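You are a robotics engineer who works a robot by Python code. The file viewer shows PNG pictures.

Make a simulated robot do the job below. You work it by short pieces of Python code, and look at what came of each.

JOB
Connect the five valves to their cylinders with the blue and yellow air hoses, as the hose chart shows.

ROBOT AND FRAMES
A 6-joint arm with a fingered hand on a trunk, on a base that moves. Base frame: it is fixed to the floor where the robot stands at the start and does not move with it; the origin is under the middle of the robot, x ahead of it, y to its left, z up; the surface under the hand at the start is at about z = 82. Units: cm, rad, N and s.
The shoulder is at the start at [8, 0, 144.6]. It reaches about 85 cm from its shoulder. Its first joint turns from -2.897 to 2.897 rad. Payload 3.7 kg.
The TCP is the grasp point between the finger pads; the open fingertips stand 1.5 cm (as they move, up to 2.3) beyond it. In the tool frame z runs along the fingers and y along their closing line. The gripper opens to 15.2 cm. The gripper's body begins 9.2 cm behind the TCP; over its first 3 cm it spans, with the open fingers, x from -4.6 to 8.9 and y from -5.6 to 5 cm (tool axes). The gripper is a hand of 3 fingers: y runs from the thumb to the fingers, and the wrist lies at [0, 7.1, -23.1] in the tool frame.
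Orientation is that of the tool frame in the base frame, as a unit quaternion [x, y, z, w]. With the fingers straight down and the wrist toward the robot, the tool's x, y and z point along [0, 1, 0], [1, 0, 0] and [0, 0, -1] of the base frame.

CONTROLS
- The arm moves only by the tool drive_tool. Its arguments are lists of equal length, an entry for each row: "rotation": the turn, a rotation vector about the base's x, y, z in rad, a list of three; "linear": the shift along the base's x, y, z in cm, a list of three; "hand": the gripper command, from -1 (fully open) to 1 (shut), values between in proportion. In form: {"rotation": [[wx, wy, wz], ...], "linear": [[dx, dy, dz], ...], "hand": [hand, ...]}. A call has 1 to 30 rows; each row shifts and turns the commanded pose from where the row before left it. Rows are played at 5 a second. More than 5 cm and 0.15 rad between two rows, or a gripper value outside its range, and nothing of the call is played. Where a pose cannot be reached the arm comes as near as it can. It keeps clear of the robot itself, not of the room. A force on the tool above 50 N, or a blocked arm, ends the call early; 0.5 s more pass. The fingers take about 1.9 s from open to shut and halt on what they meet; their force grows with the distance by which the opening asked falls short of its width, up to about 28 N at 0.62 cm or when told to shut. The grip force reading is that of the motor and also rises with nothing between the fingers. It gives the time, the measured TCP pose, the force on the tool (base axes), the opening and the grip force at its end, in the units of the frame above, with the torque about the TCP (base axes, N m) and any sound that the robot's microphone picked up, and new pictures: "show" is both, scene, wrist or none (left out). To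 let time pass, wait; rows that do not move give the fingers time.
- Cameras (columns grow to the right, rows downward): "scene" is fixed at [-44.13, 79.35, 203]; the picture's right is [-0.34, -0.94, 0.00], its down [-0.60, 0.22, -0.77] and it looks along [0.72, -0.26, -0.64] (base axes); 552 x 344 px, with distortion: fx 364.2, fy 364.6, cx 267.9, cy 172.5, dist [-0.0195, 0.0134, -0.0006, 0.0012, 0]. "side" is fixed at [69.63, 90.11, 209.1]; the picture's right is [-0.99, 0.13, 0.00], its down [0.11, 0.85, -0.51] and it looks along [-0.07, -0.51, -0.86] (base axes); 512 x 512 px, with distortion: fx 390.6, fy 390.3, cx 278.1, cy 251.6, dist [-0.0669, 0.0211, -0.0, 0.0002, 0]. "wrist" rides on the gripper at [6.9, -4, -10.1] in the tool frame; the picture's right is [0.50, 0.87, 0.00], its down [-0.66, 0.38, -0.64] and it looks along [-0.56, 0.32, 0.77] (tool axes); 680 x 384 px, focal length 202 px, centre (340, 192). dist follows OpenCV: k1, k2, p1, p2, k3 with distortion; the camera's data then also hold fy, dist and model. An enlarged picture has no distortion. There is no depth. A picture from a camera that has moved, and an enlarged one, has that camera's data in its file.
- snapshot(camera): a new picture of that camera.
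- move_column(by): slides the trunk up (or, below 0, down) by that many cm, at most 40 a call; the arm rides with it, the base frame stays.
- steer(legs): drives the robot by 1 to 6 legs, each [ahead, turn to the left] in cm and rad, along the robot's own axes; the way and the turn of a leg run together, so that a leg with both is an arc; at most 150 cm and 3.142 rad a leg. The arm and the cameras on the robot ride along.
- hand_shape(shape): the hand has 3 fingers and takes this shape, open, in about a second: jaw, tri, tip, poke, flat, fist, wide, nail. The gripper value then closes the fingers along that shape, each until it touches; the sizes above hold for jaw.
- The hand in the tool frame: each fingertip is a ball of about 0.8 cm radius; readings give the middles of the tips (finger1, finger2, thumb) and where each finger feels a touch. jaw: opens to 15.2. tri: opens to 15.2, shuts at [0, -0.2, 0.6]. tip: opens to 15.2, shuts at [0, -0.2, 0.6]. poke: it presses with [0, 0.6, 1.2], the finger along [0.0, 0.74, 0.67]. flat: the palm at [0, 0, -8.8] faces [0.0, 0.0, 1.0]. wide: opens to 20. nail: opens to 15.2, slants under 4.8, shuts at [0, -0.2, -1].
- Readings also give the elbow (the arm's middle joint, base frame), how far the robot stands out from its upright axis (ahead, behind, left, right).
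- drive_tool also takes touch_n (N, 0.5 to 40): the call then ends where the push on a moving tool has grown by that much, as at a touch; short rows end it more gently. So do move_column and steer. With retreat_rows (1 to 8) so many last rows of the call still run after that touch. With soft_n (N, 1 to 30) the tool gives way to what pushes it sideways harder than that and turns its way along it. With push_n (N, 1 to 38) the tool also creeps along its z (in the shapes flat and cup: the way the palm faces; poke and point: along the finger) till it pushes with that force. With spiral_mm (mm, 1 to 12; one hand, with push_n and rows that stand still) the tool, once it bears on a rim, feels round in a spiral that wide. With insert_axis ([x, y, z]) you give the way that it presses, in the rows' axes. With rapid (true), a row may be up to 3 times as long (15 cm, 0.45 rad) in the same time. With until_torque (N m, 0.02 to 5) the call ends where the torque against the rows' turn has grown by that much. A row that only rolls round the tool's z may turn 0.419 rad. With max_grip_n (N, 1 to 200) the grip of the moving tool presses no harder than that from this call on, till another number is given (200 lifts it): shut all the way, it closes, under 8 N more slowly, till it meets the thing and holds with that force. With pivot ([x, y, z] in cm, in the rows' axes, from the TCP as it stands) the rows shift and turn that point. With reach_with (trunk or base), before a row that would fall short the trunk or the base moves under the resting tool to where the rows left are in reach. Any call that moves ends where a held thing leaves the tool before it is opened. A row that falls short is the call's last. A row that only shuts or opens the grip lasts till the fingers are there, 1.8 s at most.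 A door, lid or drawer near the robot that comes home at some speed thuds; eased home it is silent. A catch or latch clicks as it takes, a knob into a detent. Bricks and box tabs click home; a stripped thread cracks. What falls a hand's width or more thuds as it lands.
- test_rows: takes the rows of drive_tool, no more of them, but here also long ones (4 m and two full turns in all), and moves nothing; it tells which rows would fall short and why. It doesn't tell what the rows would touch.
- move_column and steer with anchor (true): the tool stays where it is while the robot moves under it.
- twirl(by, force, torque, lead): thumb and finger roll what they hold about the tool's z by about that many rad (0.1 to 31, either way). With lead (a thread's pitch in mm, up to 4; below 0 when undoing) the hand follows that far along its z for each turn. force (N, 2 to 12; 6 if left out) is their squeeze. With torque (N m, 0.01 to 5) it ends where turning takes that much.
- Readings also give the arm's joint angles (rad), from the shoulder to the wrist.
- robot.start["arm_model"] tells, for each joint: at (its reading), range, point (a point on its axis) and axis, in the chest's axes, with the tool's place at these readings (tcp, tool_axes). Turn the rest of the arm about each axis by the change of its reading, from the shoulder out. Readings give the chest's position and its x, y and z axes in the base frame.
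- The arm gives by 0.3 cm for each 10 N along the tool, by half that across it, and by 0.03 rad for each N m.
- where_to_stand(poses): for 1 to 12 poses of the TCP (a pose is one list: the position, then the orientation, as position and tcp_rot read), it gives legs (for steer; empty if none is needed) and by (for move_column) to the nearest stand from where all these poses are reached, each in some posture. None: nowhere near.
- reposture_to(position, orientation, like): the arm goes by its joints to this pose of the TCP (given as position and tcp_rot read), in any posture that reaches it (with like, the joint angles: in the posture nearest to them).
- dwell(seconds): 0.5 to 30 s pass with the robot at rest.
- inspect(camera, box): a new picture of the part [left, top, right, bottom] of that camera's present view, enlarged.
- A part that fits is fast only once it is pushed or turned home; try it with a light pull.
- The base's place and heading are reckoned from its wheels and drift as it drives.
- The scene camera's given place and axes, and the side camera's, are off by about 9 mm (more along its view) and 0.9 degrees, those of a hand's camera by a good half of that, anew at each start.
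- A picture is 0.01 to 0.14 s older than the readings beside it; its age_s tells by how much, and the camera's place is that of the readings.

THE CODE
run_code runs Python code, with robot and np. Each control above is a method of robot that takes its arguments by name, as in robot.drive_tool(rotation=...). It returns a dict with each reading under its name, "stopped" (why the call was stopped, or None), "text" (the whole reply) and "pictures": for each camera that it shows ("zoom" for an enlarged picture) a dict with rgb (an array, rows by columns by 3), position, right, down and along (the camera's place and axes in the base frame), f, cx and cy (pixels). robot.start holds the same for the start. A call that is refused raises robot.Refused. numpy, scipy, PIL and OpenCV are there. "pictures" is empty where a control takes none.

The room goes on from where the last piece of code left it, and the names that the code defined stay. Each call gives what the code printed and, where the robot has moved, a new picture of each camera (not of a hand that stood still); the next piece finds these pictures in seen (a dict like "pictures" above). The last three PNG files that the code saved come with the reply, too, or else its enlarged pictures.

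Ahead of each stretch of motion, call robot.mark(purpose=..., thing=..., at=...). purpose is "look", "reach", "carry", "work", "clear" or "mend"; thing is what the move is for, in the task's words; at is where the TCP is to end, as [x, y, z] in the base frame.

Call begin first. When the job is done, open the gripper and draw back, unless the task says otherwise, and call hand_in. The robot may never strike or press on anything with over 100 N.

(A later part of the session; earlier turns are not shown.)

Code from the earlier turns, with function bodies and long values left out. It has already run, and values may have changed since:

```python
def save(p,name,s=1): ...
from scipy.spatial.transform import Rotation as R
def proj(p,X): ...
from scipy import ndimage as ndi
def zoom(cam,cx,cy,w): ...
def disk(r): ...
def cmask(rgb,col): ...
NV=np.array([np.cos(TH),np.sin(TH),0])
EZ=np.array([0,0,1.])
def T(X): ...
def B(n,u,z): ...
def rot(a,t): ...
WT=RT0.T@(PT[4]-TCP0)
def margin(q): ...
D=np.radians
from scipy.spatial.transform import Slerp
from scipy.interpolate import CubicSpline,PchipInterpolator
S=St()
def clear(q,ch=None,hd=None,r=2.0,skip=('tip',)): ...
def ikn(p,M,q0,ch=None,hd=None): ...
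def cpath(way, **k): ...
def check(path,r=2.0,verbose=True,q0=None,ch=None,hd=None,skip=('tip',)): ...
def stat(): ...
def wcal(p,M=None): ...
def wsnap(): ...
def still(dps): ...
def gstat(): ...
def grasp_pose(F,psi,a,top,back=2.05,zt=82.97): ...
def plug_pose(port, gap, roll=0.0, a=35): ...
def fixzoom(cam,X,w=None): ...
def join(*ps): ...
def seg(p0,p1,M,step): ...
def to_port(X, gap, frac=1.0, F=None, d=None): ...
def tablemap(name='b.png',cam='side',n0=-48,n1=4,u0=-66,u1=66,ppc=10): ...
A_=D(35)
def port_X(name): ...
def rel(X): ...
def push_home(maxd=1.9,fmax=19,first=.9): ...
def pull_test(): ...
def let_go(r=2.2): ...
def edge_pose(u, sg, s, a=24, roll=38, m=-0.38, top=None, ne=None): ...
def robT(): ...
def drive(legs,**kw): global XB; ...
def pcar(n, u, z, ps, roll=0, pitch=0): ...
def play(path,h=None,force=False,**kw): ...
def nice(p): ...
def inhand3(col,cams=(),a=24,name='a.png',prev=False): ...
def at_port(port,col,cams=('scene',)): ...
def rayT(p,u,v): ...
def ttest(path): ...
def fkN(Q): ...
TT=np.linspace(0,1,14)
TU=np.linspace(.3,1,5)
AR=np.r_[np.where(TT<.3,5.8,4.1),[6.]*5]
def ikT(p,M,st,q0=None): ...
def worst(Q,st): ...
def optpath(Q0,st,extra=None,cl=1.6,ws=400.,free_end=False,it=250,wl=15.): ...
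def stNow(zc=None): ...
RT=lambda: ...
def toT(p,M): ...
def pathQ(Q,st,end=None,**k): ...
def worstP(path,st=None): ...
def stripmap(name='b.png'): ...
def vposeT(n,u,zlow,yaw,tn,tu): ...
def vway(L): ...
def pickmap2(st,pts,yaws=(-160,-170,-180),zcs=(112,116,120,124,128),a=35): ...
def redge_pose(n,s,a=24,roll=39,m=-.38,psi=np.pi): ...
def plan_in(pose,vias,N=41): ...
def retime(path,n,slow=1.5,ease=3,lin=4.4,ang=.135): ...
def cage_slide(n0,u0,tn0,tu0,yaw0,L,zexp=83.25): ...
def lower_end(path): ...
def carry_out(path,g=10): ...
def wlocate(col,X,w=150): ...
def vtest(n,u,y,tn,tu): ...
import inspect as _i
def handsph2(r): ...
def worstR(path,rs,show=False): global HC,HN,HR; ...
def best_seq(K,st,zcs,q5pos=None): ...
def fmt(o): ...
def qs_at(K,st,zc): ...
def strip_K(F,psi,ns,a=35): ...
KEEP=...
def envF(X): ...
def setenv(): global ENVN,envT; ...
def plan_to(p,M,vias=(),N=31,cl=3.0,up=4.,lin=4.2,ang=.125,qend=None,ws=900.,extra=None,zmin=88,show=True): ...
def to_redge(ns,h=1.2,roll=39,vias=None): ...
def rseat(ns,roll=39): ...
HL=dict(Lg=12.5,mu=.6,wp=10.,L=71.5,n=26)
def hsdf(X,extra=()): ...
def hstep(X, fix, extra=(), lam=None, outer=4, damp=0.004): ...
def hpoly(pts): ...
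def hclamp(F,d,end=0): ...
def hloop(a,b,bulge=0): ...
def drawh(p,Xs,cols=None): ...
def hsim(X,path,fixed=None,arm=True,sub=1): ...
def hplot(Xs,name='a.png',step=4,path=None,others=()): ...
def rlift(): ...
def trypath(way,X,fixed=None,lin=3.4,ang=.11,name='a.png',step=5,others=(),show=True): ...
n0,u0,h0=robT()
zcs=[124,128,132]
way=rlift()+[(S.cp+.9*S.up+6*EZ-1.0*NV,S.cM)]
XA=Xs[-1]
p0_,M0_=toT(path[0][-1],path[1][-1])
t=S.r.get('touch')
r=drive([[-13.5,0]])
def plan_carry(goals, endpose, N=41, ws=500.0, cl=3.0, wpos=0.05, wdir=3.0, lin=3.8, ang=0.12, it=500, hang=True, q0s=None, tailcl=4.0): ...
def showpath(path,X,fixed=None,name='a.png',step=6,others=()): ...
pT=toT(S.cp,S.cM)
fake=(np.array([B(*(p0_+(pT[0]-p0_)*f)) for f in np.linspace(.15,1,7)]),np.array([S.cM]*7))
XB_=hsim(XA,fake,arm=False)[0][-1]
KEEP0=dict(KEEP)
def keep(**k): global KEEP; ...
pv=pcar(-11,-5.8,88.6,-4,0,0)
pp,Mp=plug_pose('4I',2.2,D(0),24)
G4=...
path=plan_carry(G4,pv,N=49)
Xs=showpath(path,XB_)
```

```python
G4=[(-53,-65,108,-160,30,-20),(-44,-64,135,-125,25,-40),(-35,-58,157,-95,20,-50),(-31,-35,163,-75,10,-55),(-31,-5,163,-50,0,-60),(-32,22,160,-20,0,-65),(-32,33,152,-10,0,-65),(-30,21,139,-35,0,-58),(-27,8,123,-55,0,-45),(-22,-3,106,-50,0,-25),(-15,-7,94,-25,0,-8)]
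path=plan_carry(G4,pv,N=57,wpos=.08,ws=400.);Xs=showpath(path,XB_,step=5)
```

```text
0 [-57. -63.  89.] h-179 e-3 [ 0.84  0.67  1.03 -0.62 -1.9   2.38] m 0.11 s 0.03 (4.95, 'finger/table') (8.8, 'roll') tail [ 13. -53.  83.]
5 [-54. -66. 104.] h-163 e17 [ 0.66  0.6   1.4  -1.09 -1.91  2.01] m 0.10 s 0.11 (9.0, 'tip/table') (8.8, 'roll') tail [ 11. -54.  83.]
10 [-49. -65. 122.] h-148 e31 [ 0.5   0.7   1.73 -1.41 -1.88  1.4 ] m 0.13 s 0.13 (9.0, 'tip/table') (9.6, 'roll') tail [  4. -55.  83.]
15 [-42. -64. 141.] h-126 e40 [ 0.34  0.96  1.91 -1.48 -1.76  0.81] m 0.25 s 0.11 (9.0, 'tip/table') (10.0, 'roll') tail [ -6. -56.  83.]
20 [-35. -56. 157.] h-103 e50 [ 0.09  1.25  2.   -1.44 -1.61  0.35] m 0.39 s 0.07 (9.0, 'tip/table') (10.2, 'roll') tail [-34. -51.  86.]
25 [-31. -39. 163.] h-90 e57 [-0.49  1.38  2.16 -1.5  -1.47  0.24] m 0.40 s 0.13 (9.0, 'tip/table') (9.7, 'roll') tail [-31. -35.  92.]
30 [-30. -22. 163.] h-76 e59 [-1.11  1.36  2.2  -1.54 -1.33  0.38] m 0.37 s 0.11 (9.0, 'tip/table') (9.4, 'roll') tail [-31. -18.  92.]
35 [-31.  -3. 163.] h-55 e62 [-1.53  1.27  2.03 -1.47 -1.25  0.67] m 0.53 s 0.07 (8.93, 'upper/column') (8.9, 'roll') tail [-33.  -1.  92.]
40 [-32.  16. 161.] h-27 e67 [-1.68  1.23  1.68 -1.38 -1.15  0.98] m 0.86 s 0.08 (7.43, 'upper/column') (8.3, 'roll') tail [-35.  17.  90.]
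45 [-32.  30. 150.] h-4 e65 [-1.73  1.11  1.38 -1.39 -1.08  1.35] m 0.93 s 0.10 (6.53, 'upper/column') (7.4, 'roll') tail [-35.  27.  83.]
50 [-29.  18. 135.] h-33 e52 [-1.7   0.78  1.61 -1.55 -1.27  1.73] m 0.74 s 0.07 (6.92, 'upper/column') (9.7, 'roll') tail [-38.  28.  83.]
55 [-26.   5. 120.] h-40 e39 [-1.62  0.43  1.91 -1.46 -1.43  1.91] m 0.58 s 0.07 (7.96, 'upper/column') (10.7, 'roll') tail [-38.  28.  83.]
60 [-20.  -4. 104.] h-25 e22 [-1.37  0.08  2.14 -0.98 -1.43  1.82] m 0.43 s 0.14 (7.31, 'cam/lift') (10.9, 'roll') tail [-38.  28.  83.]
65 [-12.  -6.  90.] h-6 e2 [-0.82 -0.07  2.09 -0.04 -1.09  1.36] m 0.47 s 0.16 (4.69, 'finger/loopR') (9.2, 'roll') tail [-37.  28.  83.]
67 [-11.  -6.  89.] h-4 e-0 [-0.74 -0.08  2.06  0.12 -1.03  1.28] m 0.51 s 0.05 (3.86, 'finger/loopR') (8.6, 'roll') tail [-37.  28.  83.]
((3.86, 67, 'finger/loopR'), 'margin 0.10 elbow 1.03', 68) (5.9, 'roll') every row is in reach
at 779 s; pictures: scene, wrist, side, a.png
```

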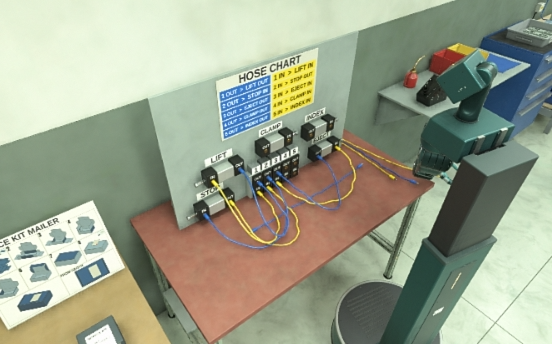

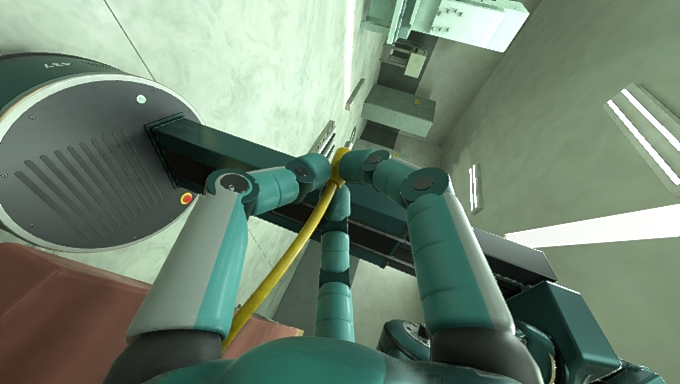

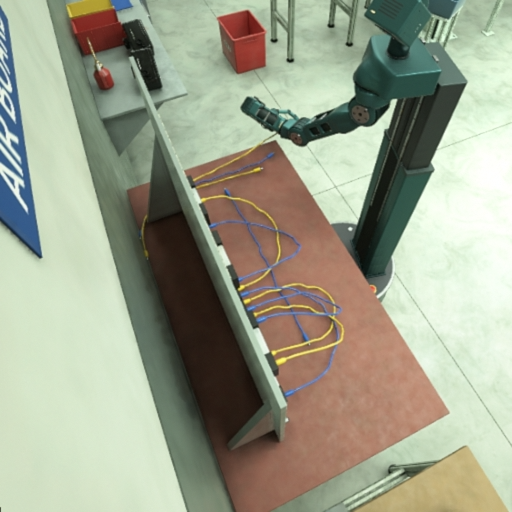

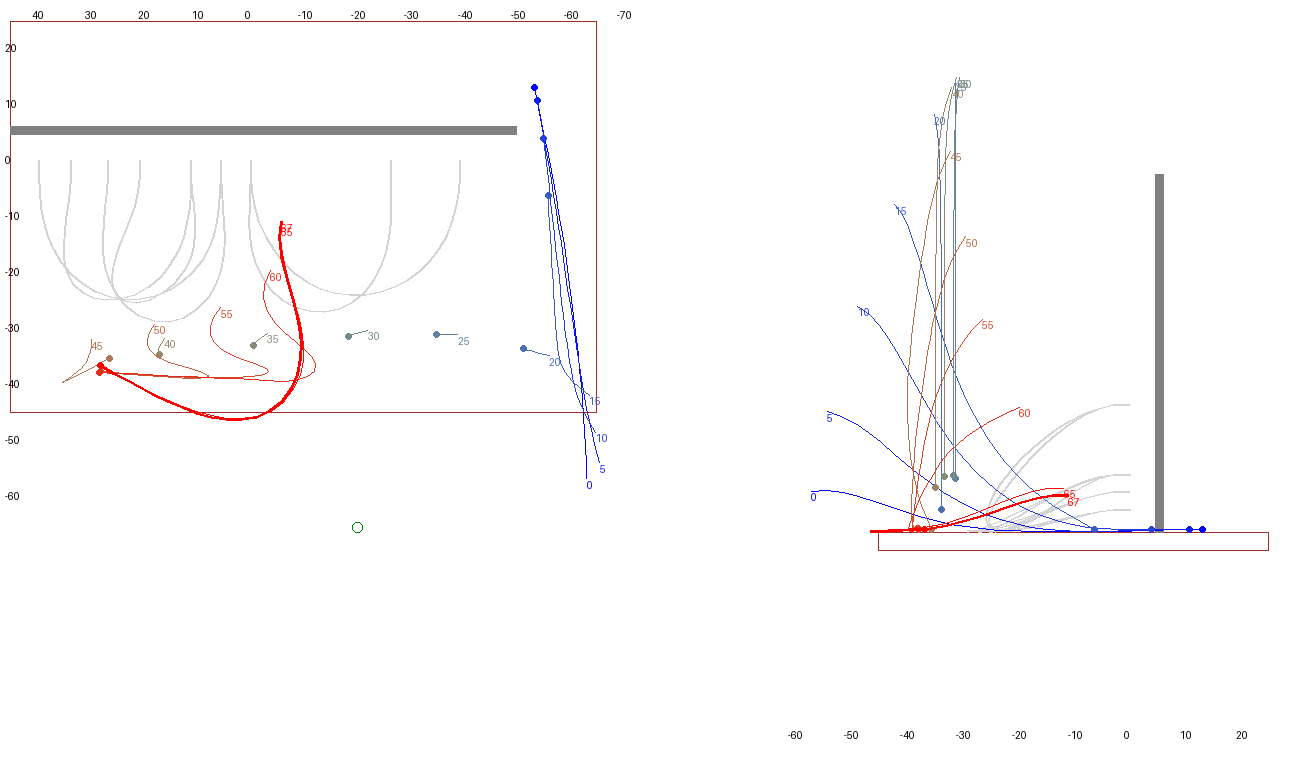

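```python
G4=[(-52,-65,108,-160,30,-20),(-40,-63,135,-125,25,-40),(-28,-58,155,-95,20,-50),(-29,-38,163,-75,10,-55),(-31,-5,163,-50,0,-60),(-31,22,161,-20,0,-65)]
pL=pcar(-31,35,156.5,-5,0,-62);print(ikT(*toT(*pL),stNow()))
path=plan_carry(G4,pL,N=41,wpos=.08,ws=400.);Xs=showpath(path,XB_,step=5)
o=check(path,1.3);assert o[0]>.05 and o[1]<.3
robot.mark(purpose='carry',thing=S.thing+' to '+nice('4I'),at=plug_pose('4I',2.2,0,24)[0].tolist())
r=play(path);stat();gstat();XH=Xs[-1]
```

```text
[-1.72  1.35  1.07 -1.31 -0.98  1.5 ]
0 [-57. -63.  89.] h-179 e-3 [ 0.84  0.67  1.03 -0.62 -1.9   2.38] m 0.11 s 0.03 (4.93, 'finger/table') (8.8, 'roll') tail [ 13. -53.  83.]
5 [-53. -65. 103.] h-164 e18 [ 0.65  0.61  1.37 -1.09 -1.91  2.04] m 0.10 s 0.11 (9.0, 'tip/table') (8.8, 'roll') tail [ 11. -54.  83.]
10 [-47. -64. 122.] h-149 e31 [ 0.46  0.7   1.69 -1.41 -1.86  1.51] m 0.15 s 0.11 (9.0, 'tip/table') (9.6, 'roll') tail [  6. -55.  83.]
15 [-37. -63. 139.] h-125 e39 [ 0.26  0.95  1.84 -1.44 -1.75  0.96] m 0.26 s 0.11 (9.0, 'tip/table') (10.2, 'roll') tail [ -0. -55.  83.]
20 [-29. -57. 155.] h-96 e49 [ 0.05  1.21  1.93 -1.34 -1.61  0.48] m 0.40 s 0.08 (9.0, 'tip/table') (10.2, 'roll') tail [-26. -52.  84.]
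25 [-29. -40. 163.] h-89 e58 [-0.44  1.35  2.15 -1.37 -1.49  0.31] m 0.41 s 0.12 (9.0, 'tip/table') (9.6, 'roll') tail [-29. -36.  92.]
30 [-30. -23. 163.] h-79 e59 [-1.06  1.35  2.25 -1.41 -1.35  0.39] m 0.32 s 0.12 (9.0, 'tip/table') (9.4, 'roll') tail [-30. -20.  92.]
35 [-31.  -5. 163.] h-56 e60 [-1.52  1.28  2.11 -1.38 -1.26  0.66] m 0.46 s 0.07 (9.0, 'tip/table') (9.0, 'roll') tail [-33.  -2.  92.]
40 [-31.  14. 162.] h-33 e62 [-1.68  1.27  1.7  -1.34 -1.17  1.04] m 0.83 s 0.10 (7.43, 'upper/column') (8.8, 'roll') tail [-34.  16.  91.]
45 [-31.  32. 158.] h-9 e63 [-1.72  1.34  1.16 -1.31 -1.01  1.44] m 0.83 s 0.09 (6.9, 'upper/column') (8.9, 'roll') tail [-35.  32.  86.]
47 [-31.  35. 156.] h-5 e62 [-1.72  1.35  1.07 -1.31 -0.98  1.5 ] m 0.81 s 0.03 (6.85, 'upper/column') (8.9, 'roll') tail [-35.  35.  85.]
((4.93, 0, 'finger/table'), 'margin 0.10 elbow 1.03', 48) (8.7, 'roll') every row is in reach
rows 48 joint margin 0.10 max step 0.13 clear (4.9, 'finger', 'table', 0) end q [-1.72  1.35  1.07 -1.31 -0.98  1.5 ]
T [-32.9   35.53 154.08] err [-0.21  0.31  0.1 ] 0.006 F [ 0.08  1.02 -0.1 ] q [-1.72  1.36  1.06 -1.3  -0.98  1.5 ] zc 127.88 tips r [1.25 1.28 1.06] z [0.6  0.49 0.51] grip 10.6 
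F [ 0.08  1.02 -0.1 ] w 1.01 g 10.6 tips r [1.25 1.28 1.06] z [0.6  0.49 0.51] touch [[0.47, 0.43, 0.65], [-0.59, 0.41, 0.55], [0.01, -0.64, 0.64]]
at 790 s; pictures: scene, wrist, side, a.png
```

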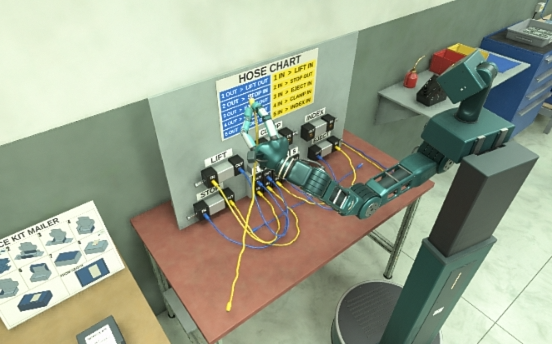

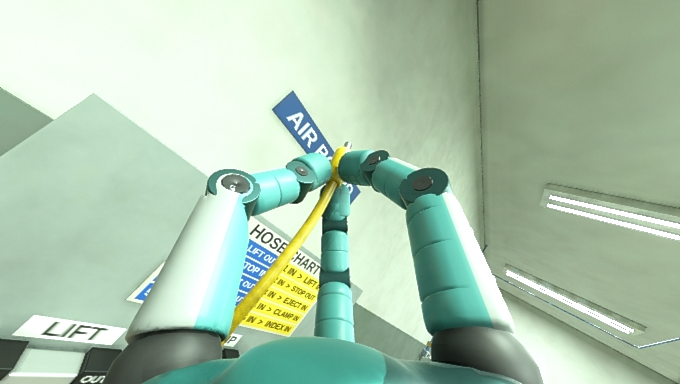

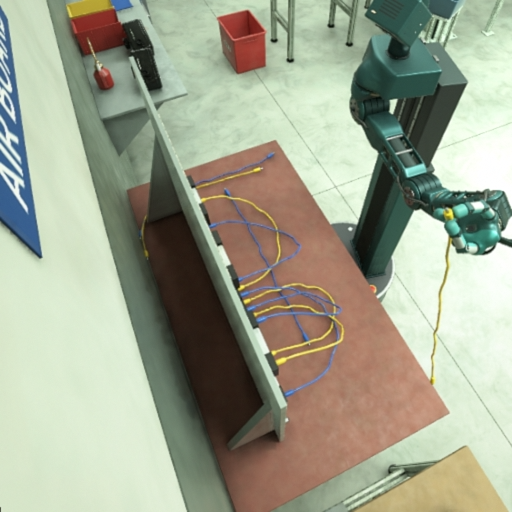

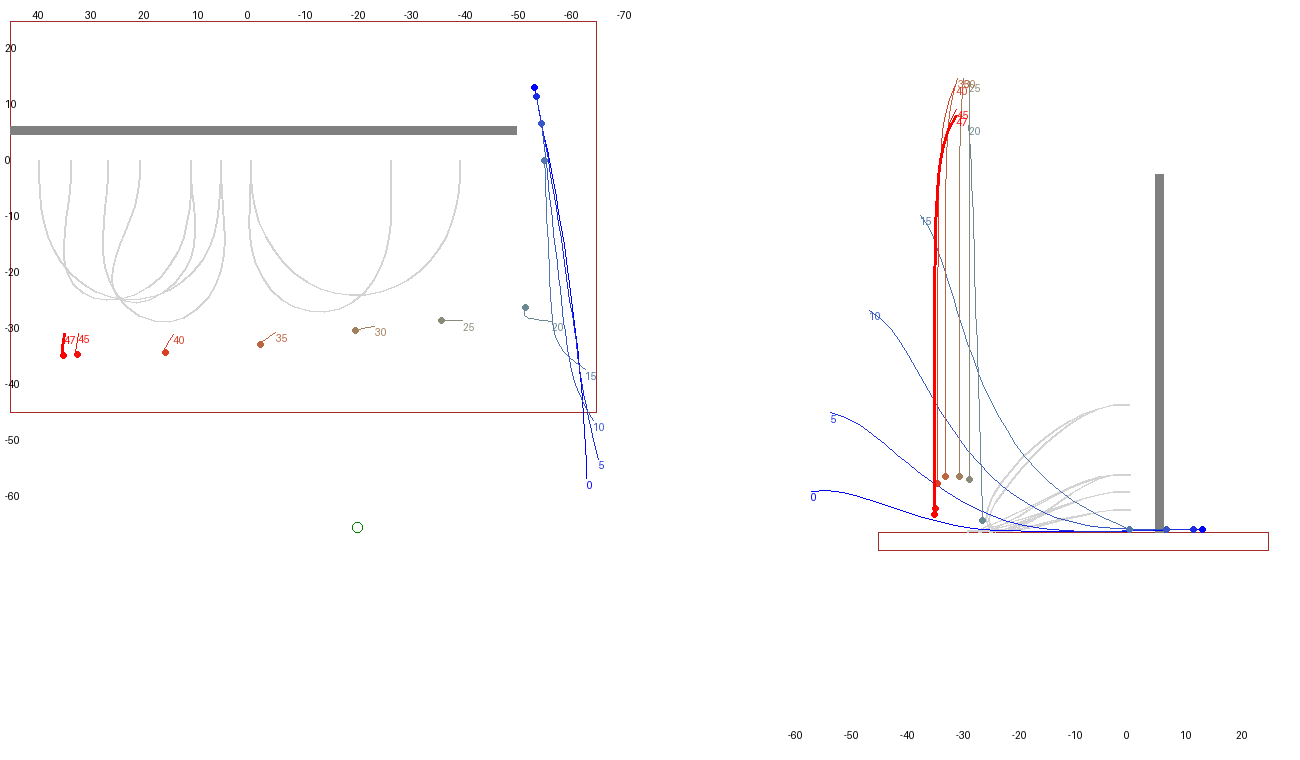

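```python
def tailxyz(col,Xg,w=110):
    Rs=[]
    for cam in('side','scene'):
        p=fixzoom(cam,Xg,w);m=ndi.binary_opening(cmask(p['rgb'],col),disk(5 if cam=='side' else 6));L,n=ndi.label(m)
        if not n: return None
        cs=np.array(ndi.center_of_mass(m,L,range(1,n+1)));uv=proj(p,Xg);c=cs[np.linalg.norm(cs-[uv[1],uv[0]],axis=1).argmin()];Rs.append(rayT(p,c[1]+.5,c[0]+.5))
    A=sum(np.eye(3)-np.outer(d,d)/(d@d) for o,d in Rs);b_=sum((np.eye(3)-np.outer(d,d)/(d@d))@o for o,d in Rs);return np.linalg.solve(A,b_)
for i in range(5):
    t=tailxyz('yellow',B(-35,35,86));print(None if t is None else t.round(1))
save(drawh(fixzoom('scene',B(-35,35,115),330),[XH]),'a.png',1.5)
```

```text
[-39.1  41.8  87.5]
[-38.9  41.2  87.4]
[-38.8  40.6  87.4]
[-38.6  40.   87.3]
[-38.5  39.6  87.3]
at 795 s; pictures: a.png
```

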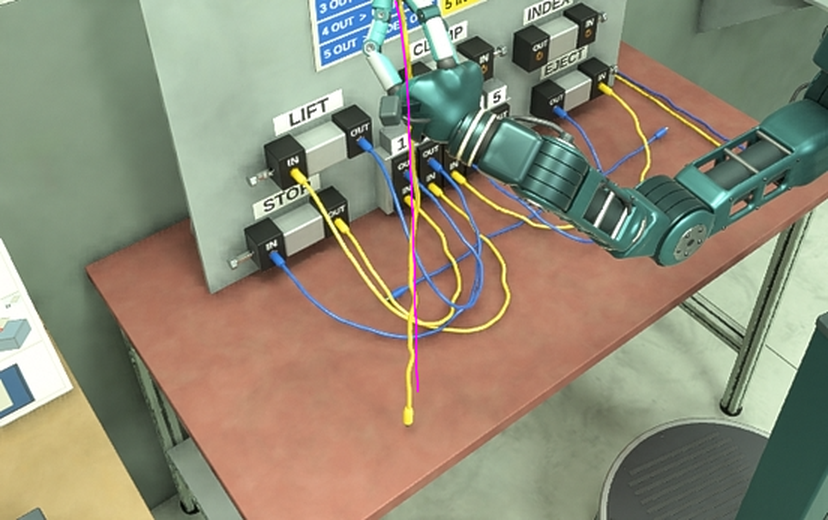

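```python
G5=[(-28,31,151,-22,0,-62),(-26,20,139,-50,0,-55),(-24,8,124,-65,0,-43),(-19,-3,107,-55,0,-25),(-13,-7,94,-28,0,-8)]
pv=pcar(-9,-5.8,88.2,-5,0,0)
path=plan_carry(G5,pv,N=31,wpos=.12,wdir=12,ws=250.,lin=2.8,ang=.09)
pathE=join(path,seg(path[0][-1],pp,path[1][-1],2.))
XH2=XH+np.outer(np.linspace(0,1,len(XH))**2,[-2.5,3,0])
HL['Lg']=26;Xs2=showpath(pathE,XH2,step=6,name='b.png');HL['Lg']=14.5;Xs=showpath(pathE,XH2,step=6)
```

```text
0 [-31.  35. 156.] h-6 e62 [-1.71  1.34  1.09 -1.31 -0.98  1.51] m 0.83 s 0.03 (7.01, 'upper/column') (7.3, 'roll') tail [-40.  36.  85.]
6 [-27.  26. 145.] h-36 e59 [-1.63  1.1   1.19 -1.62 -1.12  1.83] m 0.89 s 0.06 (7.94, 'upper/column') (6.4, 'roll') tail [-46.  34.  77.]
12 [-25.  14. 132.] h-59 e50 [-1.55  0.84  1.33 -1.77 -1.32  2.13] m 0.69 s 0.04 (8.68, 'upper/column') (5.8, 'roll') tail [-50.  36.  69.]
18 [-23.   4. 119.] h-63 e38 [-1.46  0.58  1.52 -1.66 -1.46  2.3 ] m 0.55 s 0.04 (7.94, 'palm/lift') (5.6, 'roll') tail [-53.  33.  62.]
24 [-18.  -4. 105.] h-49 e22 [-1.31  0.3   1.8  -1.2  -1.47  2.2 ] m 0.54 s 0.10 (4.53, 'cam/lift') (5.4, 'roll') tail [-55.  35.  61.]
30 [-12.  -7.  94.] h-24 e6 [-1.02  0.08  1.99 -0.53 -1.27  1.77] m 0.57 s 0.13 (5.34, 'cam/valv') (6.3, 'roll') tail [-57.  38.  66.]
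36 [-9. -6. 88.] h-5 e-0 [-0.71 -0.02  1.98  0.14 -1.    1.26] m 0.59 s 0.04 (3.46, 'finger/loopR') (7.4, 'roll') tail [-58.  37.  68.]
39 [-3. -6. 86.] h-5 e-0 [-0.63  0.11  1.73  0.23 -0.91  1.15] m 0.83 s 0.08 (1.22, 'finger/loopR') (6.6, 'roll') tail [-63.  27.  70.]
((1.22, 39, 'finger/loopR'), 'margin 0.52 elbow 1.09', 40) (5.2, 'roll') every row is in reach
0 [-31.  35. 156.] h-6 e62 [-1.71  1.34  1.09 -1.31 -0.98  1.51] m 0.83 s 0.03 (7.01, 'upper/column') (8.9, 'roll') tail [-35.  35.  85.]
6 [-27.  26. 145.] h-36 e59 [-1.63  1.1   1.19 -1.62 -1.12  1.83] m 0.89 s 0.06 (7.94, 'upper/column') (9.5, 'roll') tail [-34.  35.  83.]
12 [-25.  14. 132.] h-59 e50 [-1.55  0.84  1.33 -1.77 -1.32  2.13] m 0.69 s 0.04 (8.68, 'upper/column') (10.6, 'roll') tail [-34.  35.  83.]
18 [-23.   4. 119.] h-63 e38 [-1.46  0.58  1.52 -1.66 -1.46  2.3 ] m 0.55 s 0.04 (7.94, 'palm/lift') (11.5, 'roll') tail [-34.  35.  83.]
24 [-18.  -4. 105.] h-49 e22 [-1.31  0.3   1.8  -1.2  -1.47  2.2 ] m 0.54 s 0.10 (4.53, 'cam/lift') (10.1, 'roll') tail [-34.  35.  83.]
30 [-12.  -7.  94.] h-24 e6 [-1.02  0.08  1.99 -0.53 -1.27  1.77] m 0.57 s 0.13 (5.34, 'cam/valv') (9.4, 'roll') tail [-34.  35.  83.]
36 [-9. -6. 88.] h-5 e-0 [-0.71 -0.02  1.98  0.14 -1.    1.26] m 0.59 s 0.04 (3.46, 'finger/loopR') (8.2, 'roll') tail [-31.  40.  83.]
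39 [-3. -6. 86.] h-5 e-0 [-0.63  0.11  1.73  0.23 -0.91  1.15] m 0.83 s 0.08 (1.22, 'finger/loopR') (7.2, 'roll') tail [-31.  40.  83.]
((1.22, 39, 'finger/loopR'), 'margin 0.52 elbow 1.09', 40) (7.2, 'roll') every row is in reach
at 798 s; pictures: scene, wrist, side, b.png, a.png
```

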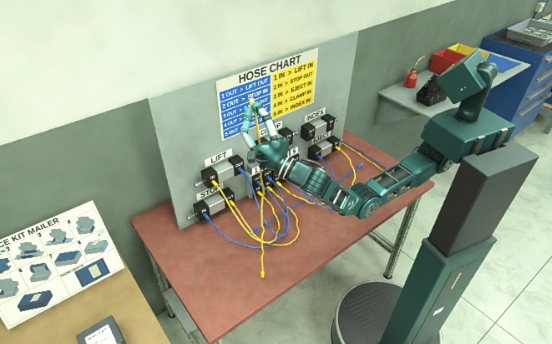

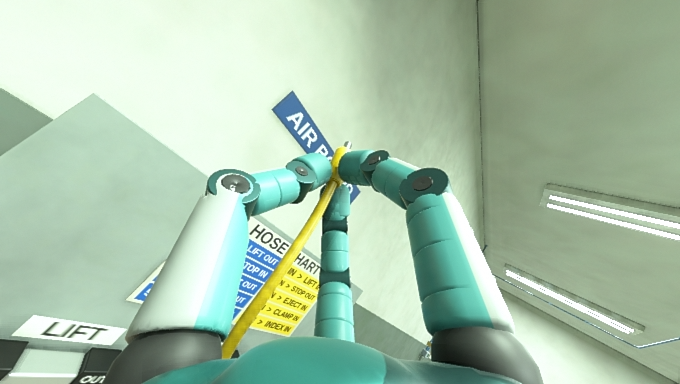

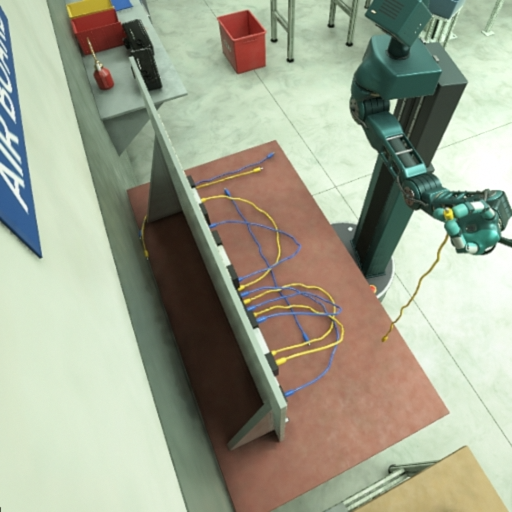

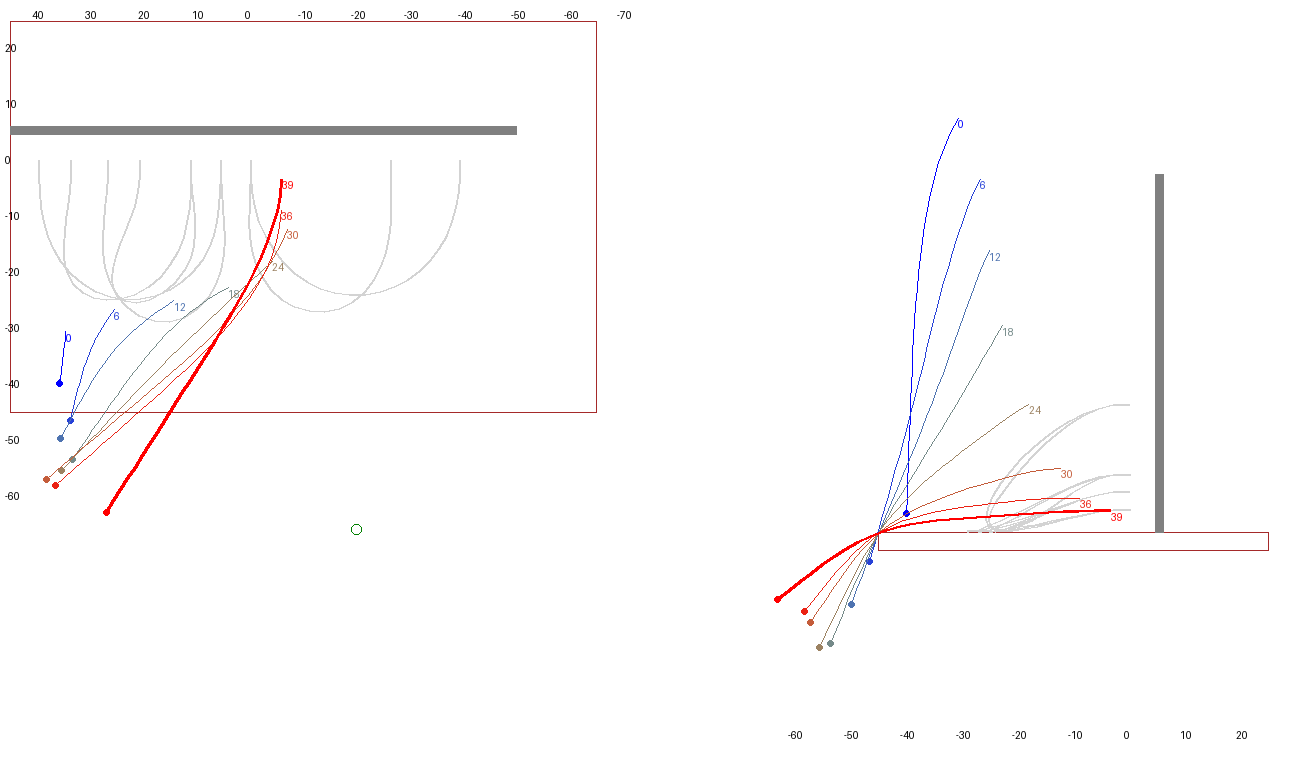

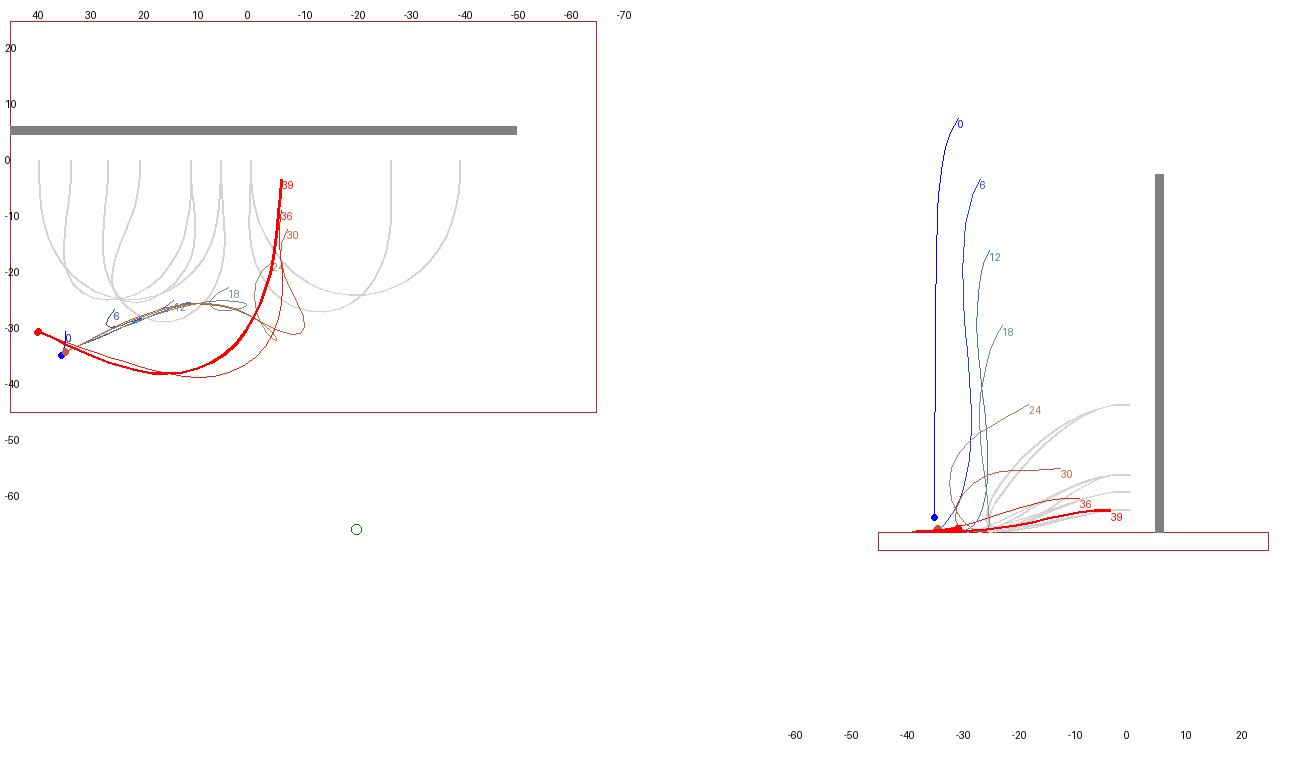

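```python
G5=[(-29.5,29,148,-25,0,-62),(-28,19,137,-48,0,-55),(-26,8,123,-60,0,-43),(-20,-2,107,-50,0,-25),(-13.5,-6.5,94,-26,0,-8)]
robot.mark(purpose='carry',thing=S.thing+' to '+nice('4I'),at=pp.tolist())
cp0,cM0=S.cp.copy(),S.cM.copy();pre=still([-.45*EZ+.1*NV]*9)
S.cp=pre[0][-1];q0_=S.q.copy();S.q=ikT(*toT(S.cp,S.cM),stNow(),S.q);p_keep=S.p;S.p=S.cp
path=plan_carry(G5,pv,N=31,wpos=.12,wdir=12,ws=250.,lin=2.8,ang=.09)
S.cp=cp0;S.q=q0_;S.p=p_keep;path=join(pre,path);print(worstP(path));o=check(path,1.3);assert o[0]>.05 and o[1]<.3
r=play(path);stat();gstat();tablemap('b.png');save(wsnap(),'c.png',1.5)
```

```text
((3.46, 42, 'finger/loopR'), 'margin 0.53 elbow 1.09', 43)
rows 43 joint margin 0.53 max step 0.16 clear (4.6, 'finger', 'table', 42) end q [-0.71 -0.02  1.98  0.14 -1.    1.26]
T [-12.34  -5.34  88.7 ] err [-0.32  0.09  0.09] 0.005 F [ 0.49  1.   -0.3 ] q [-0.72 -0.03  1.98  0.13 -1.01  1.27] zc 127.88 tips r [1.21 1.28 1.06] z [0.57 0.49 0.51] grip 11.9 
F [ 0.49  1.   -0.3 ] w 0.95 g 11.9 tips r [1.21 1.28 1.06] z [0.57 0.49 0.51] touch [[0.65, 0.43, 0.65], [-0.67, 0.32, 0.61], [0.01, -0.56, 0.59]]
at 808 s; pictures: scene, wrist, side, b.png, c.png
```

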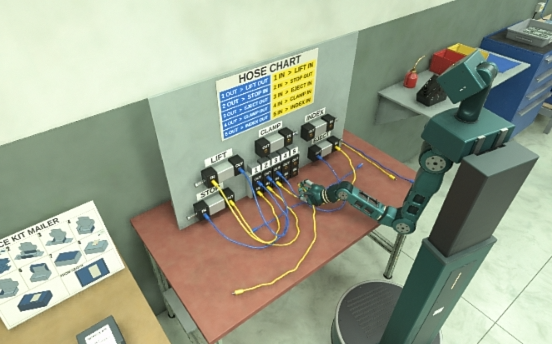

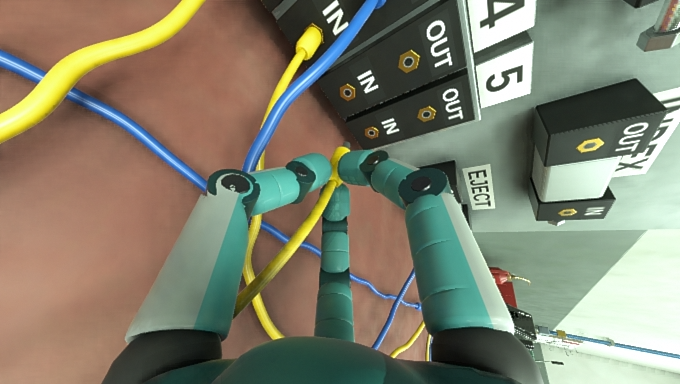

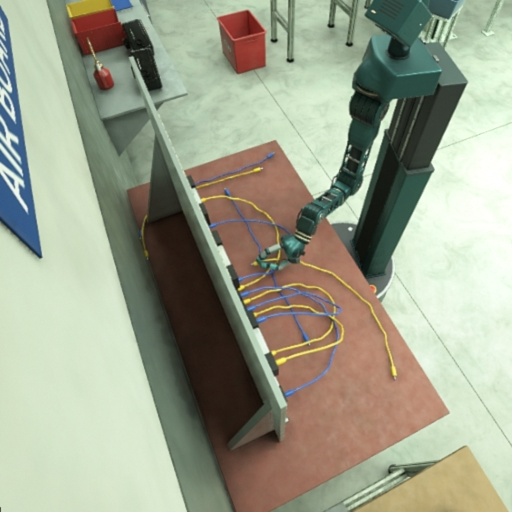

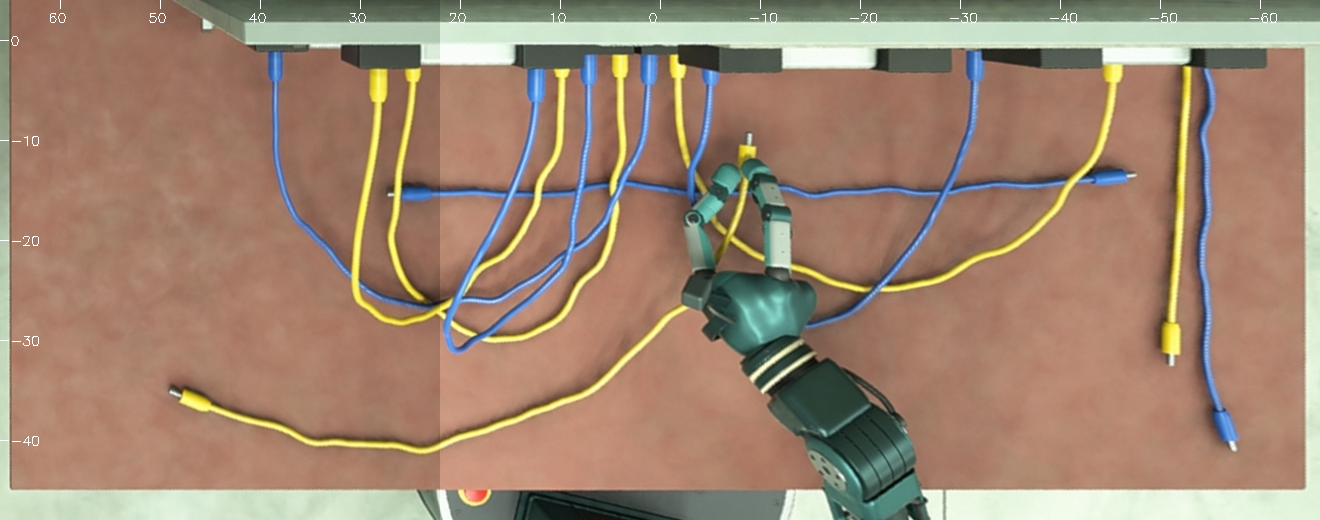

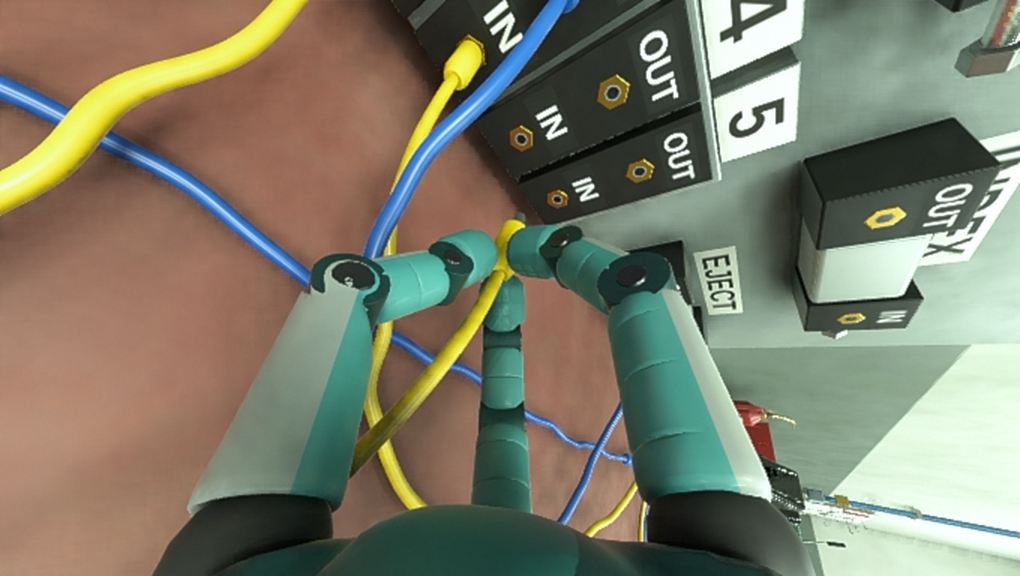

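```python
X=at_port('4I','yellow',cams=('side','scene'));print(S.Ft,S.dt,np.round(robT(),2),T(X));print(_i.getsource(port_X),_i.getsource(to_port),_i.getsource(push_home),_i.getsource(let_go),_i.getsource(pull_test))
```

```text
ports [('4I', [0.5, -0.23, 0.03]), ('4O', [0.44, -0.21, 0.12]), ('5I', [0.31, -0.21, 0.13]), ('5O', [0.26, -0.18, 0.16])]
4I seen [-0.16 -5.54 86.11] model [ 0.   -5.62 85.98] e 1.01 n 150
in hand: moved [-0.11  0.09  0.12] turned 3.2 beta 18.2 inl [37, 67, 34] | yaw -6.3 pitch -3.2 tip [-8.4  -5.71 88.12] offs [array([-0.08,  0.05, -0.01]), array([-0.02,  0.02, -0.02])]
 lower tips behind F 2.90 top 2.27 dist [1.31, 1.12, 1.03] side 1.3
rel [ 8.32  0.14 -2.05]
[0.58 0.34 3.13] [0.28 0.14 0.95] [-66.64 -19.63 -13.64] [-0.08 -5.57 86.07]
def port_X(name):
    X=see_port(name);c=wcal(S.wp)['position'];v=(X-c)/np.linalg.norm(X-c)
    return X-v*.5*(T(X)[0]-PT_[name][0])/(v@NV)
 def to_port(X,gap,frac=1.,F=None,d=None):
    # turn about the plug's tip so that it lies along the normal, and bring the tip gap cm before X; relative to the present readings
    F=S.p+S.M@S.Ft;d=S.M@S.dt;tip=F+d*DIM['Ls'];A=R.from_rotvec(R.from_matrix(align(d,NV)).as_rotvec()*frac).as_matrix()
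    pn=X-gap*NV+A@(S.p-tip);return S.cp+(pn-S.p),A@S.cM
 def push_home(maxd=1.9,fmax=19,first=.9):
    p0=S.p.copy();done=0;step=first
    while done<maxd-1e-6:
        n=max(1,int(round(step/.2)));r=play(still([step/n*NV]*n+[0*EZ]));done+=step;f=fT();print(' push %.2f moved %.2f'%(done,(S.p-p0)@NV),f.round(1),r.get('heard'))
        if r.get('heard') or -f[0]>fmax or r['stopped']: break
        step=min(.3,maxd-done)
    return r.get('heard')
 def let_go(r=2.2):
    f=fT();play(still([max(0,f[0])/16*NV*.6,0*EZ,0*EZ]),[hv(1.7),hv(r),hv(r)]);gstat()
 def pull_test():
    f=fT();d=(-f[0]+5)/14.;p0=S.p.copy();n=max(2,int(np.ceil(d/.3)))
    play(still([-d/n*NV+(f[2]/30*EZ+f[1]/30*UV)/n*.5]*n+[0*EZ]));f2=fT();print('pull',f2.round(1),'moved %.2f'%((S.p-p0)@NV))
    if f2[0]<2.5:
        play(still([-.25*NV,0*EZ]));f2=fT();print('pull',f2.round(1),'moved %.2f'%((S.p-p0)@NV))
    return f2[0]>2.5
at 808 s; pictures: a.png, b.png
```

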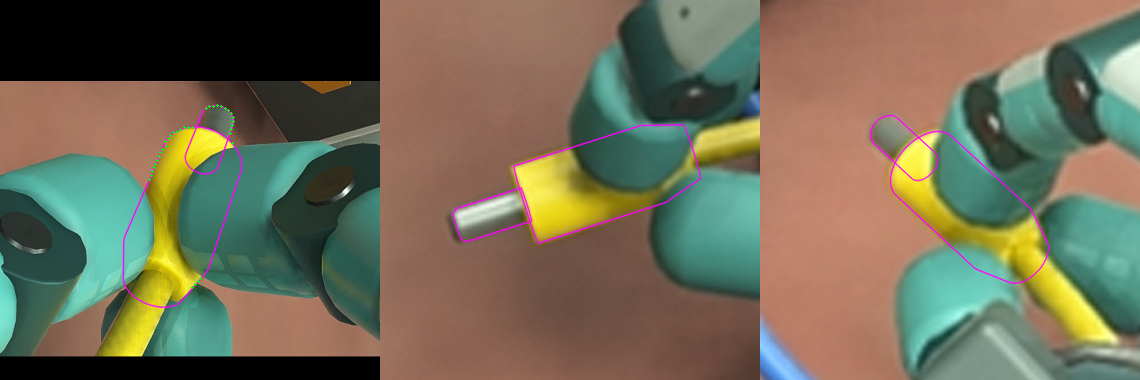

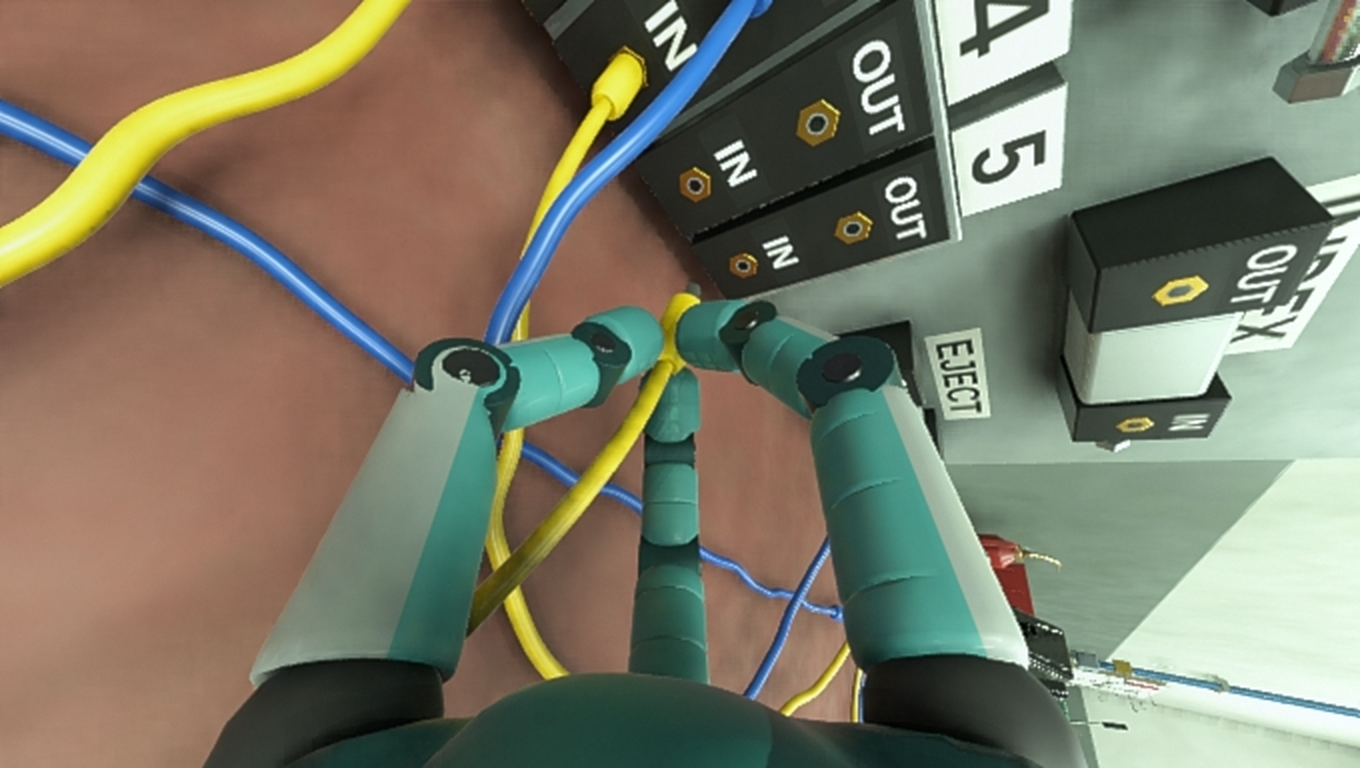

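```python
pn,Mn=to_port(X,1.4);pm=(S.cp+pn)/2+.25*EZ
path=cpath([(pm,Slerp([0,1],R.from_matrix([S.cM,Mn]))(.6).as_matrix()),(pn,Mn)],lin=1.6,ang=.06,ease=2);check(path,1.3);print(clear(ikn(*to_port(X,-1.25),S.q),r=1.3))
play(path);X=port_X('4I');inhand3('yellow',cams=('side','scene'),prev=True);print('rel',rel(X));gstat();save(S.wp,'b.png',2)
```

```text
rows 7 joint margin 0.61 max step 0.09 clear (2.0, 'finger', 'table', 6) end q [-0.55  0.11  1.68  0.43 -0.88  0.87]
(2.0, 'finger', 'table')
4I seen [-0.19 -5.55 85.95] model [ 0.   -5.62 85.98] e 0.88 n 182
in hand: moved [-0.05 -0.18 -0.03] turned 0.5 beta 17.7 inl [41, 35, 38] | yaw -0.1 pitch -0.4 tip [-1.55 -5.54 85.9 ] offs [array([ 0.03,  0.11, -0.06]), array([-0.17, -0.03, -0.16])]
 lower tips behind F 2.84 top 2.22 dist [1.41, 1.22, 0.88] side 1.4
rel [ 1.45 -0.05 -0.  ]
F [-0.48  0.14 -0.5 ] w 0.95 g 12.0 tips r [1.21 1.28 1.06] z [0.57 0.49 0.51] touch [[0.54, 0.35, 0.7], [-0.57, 0.34, 0.7], [-0.03, -0.62, 0.58]]
at 809 s; pictures: scene, wrist, side, a.png, b.png
```

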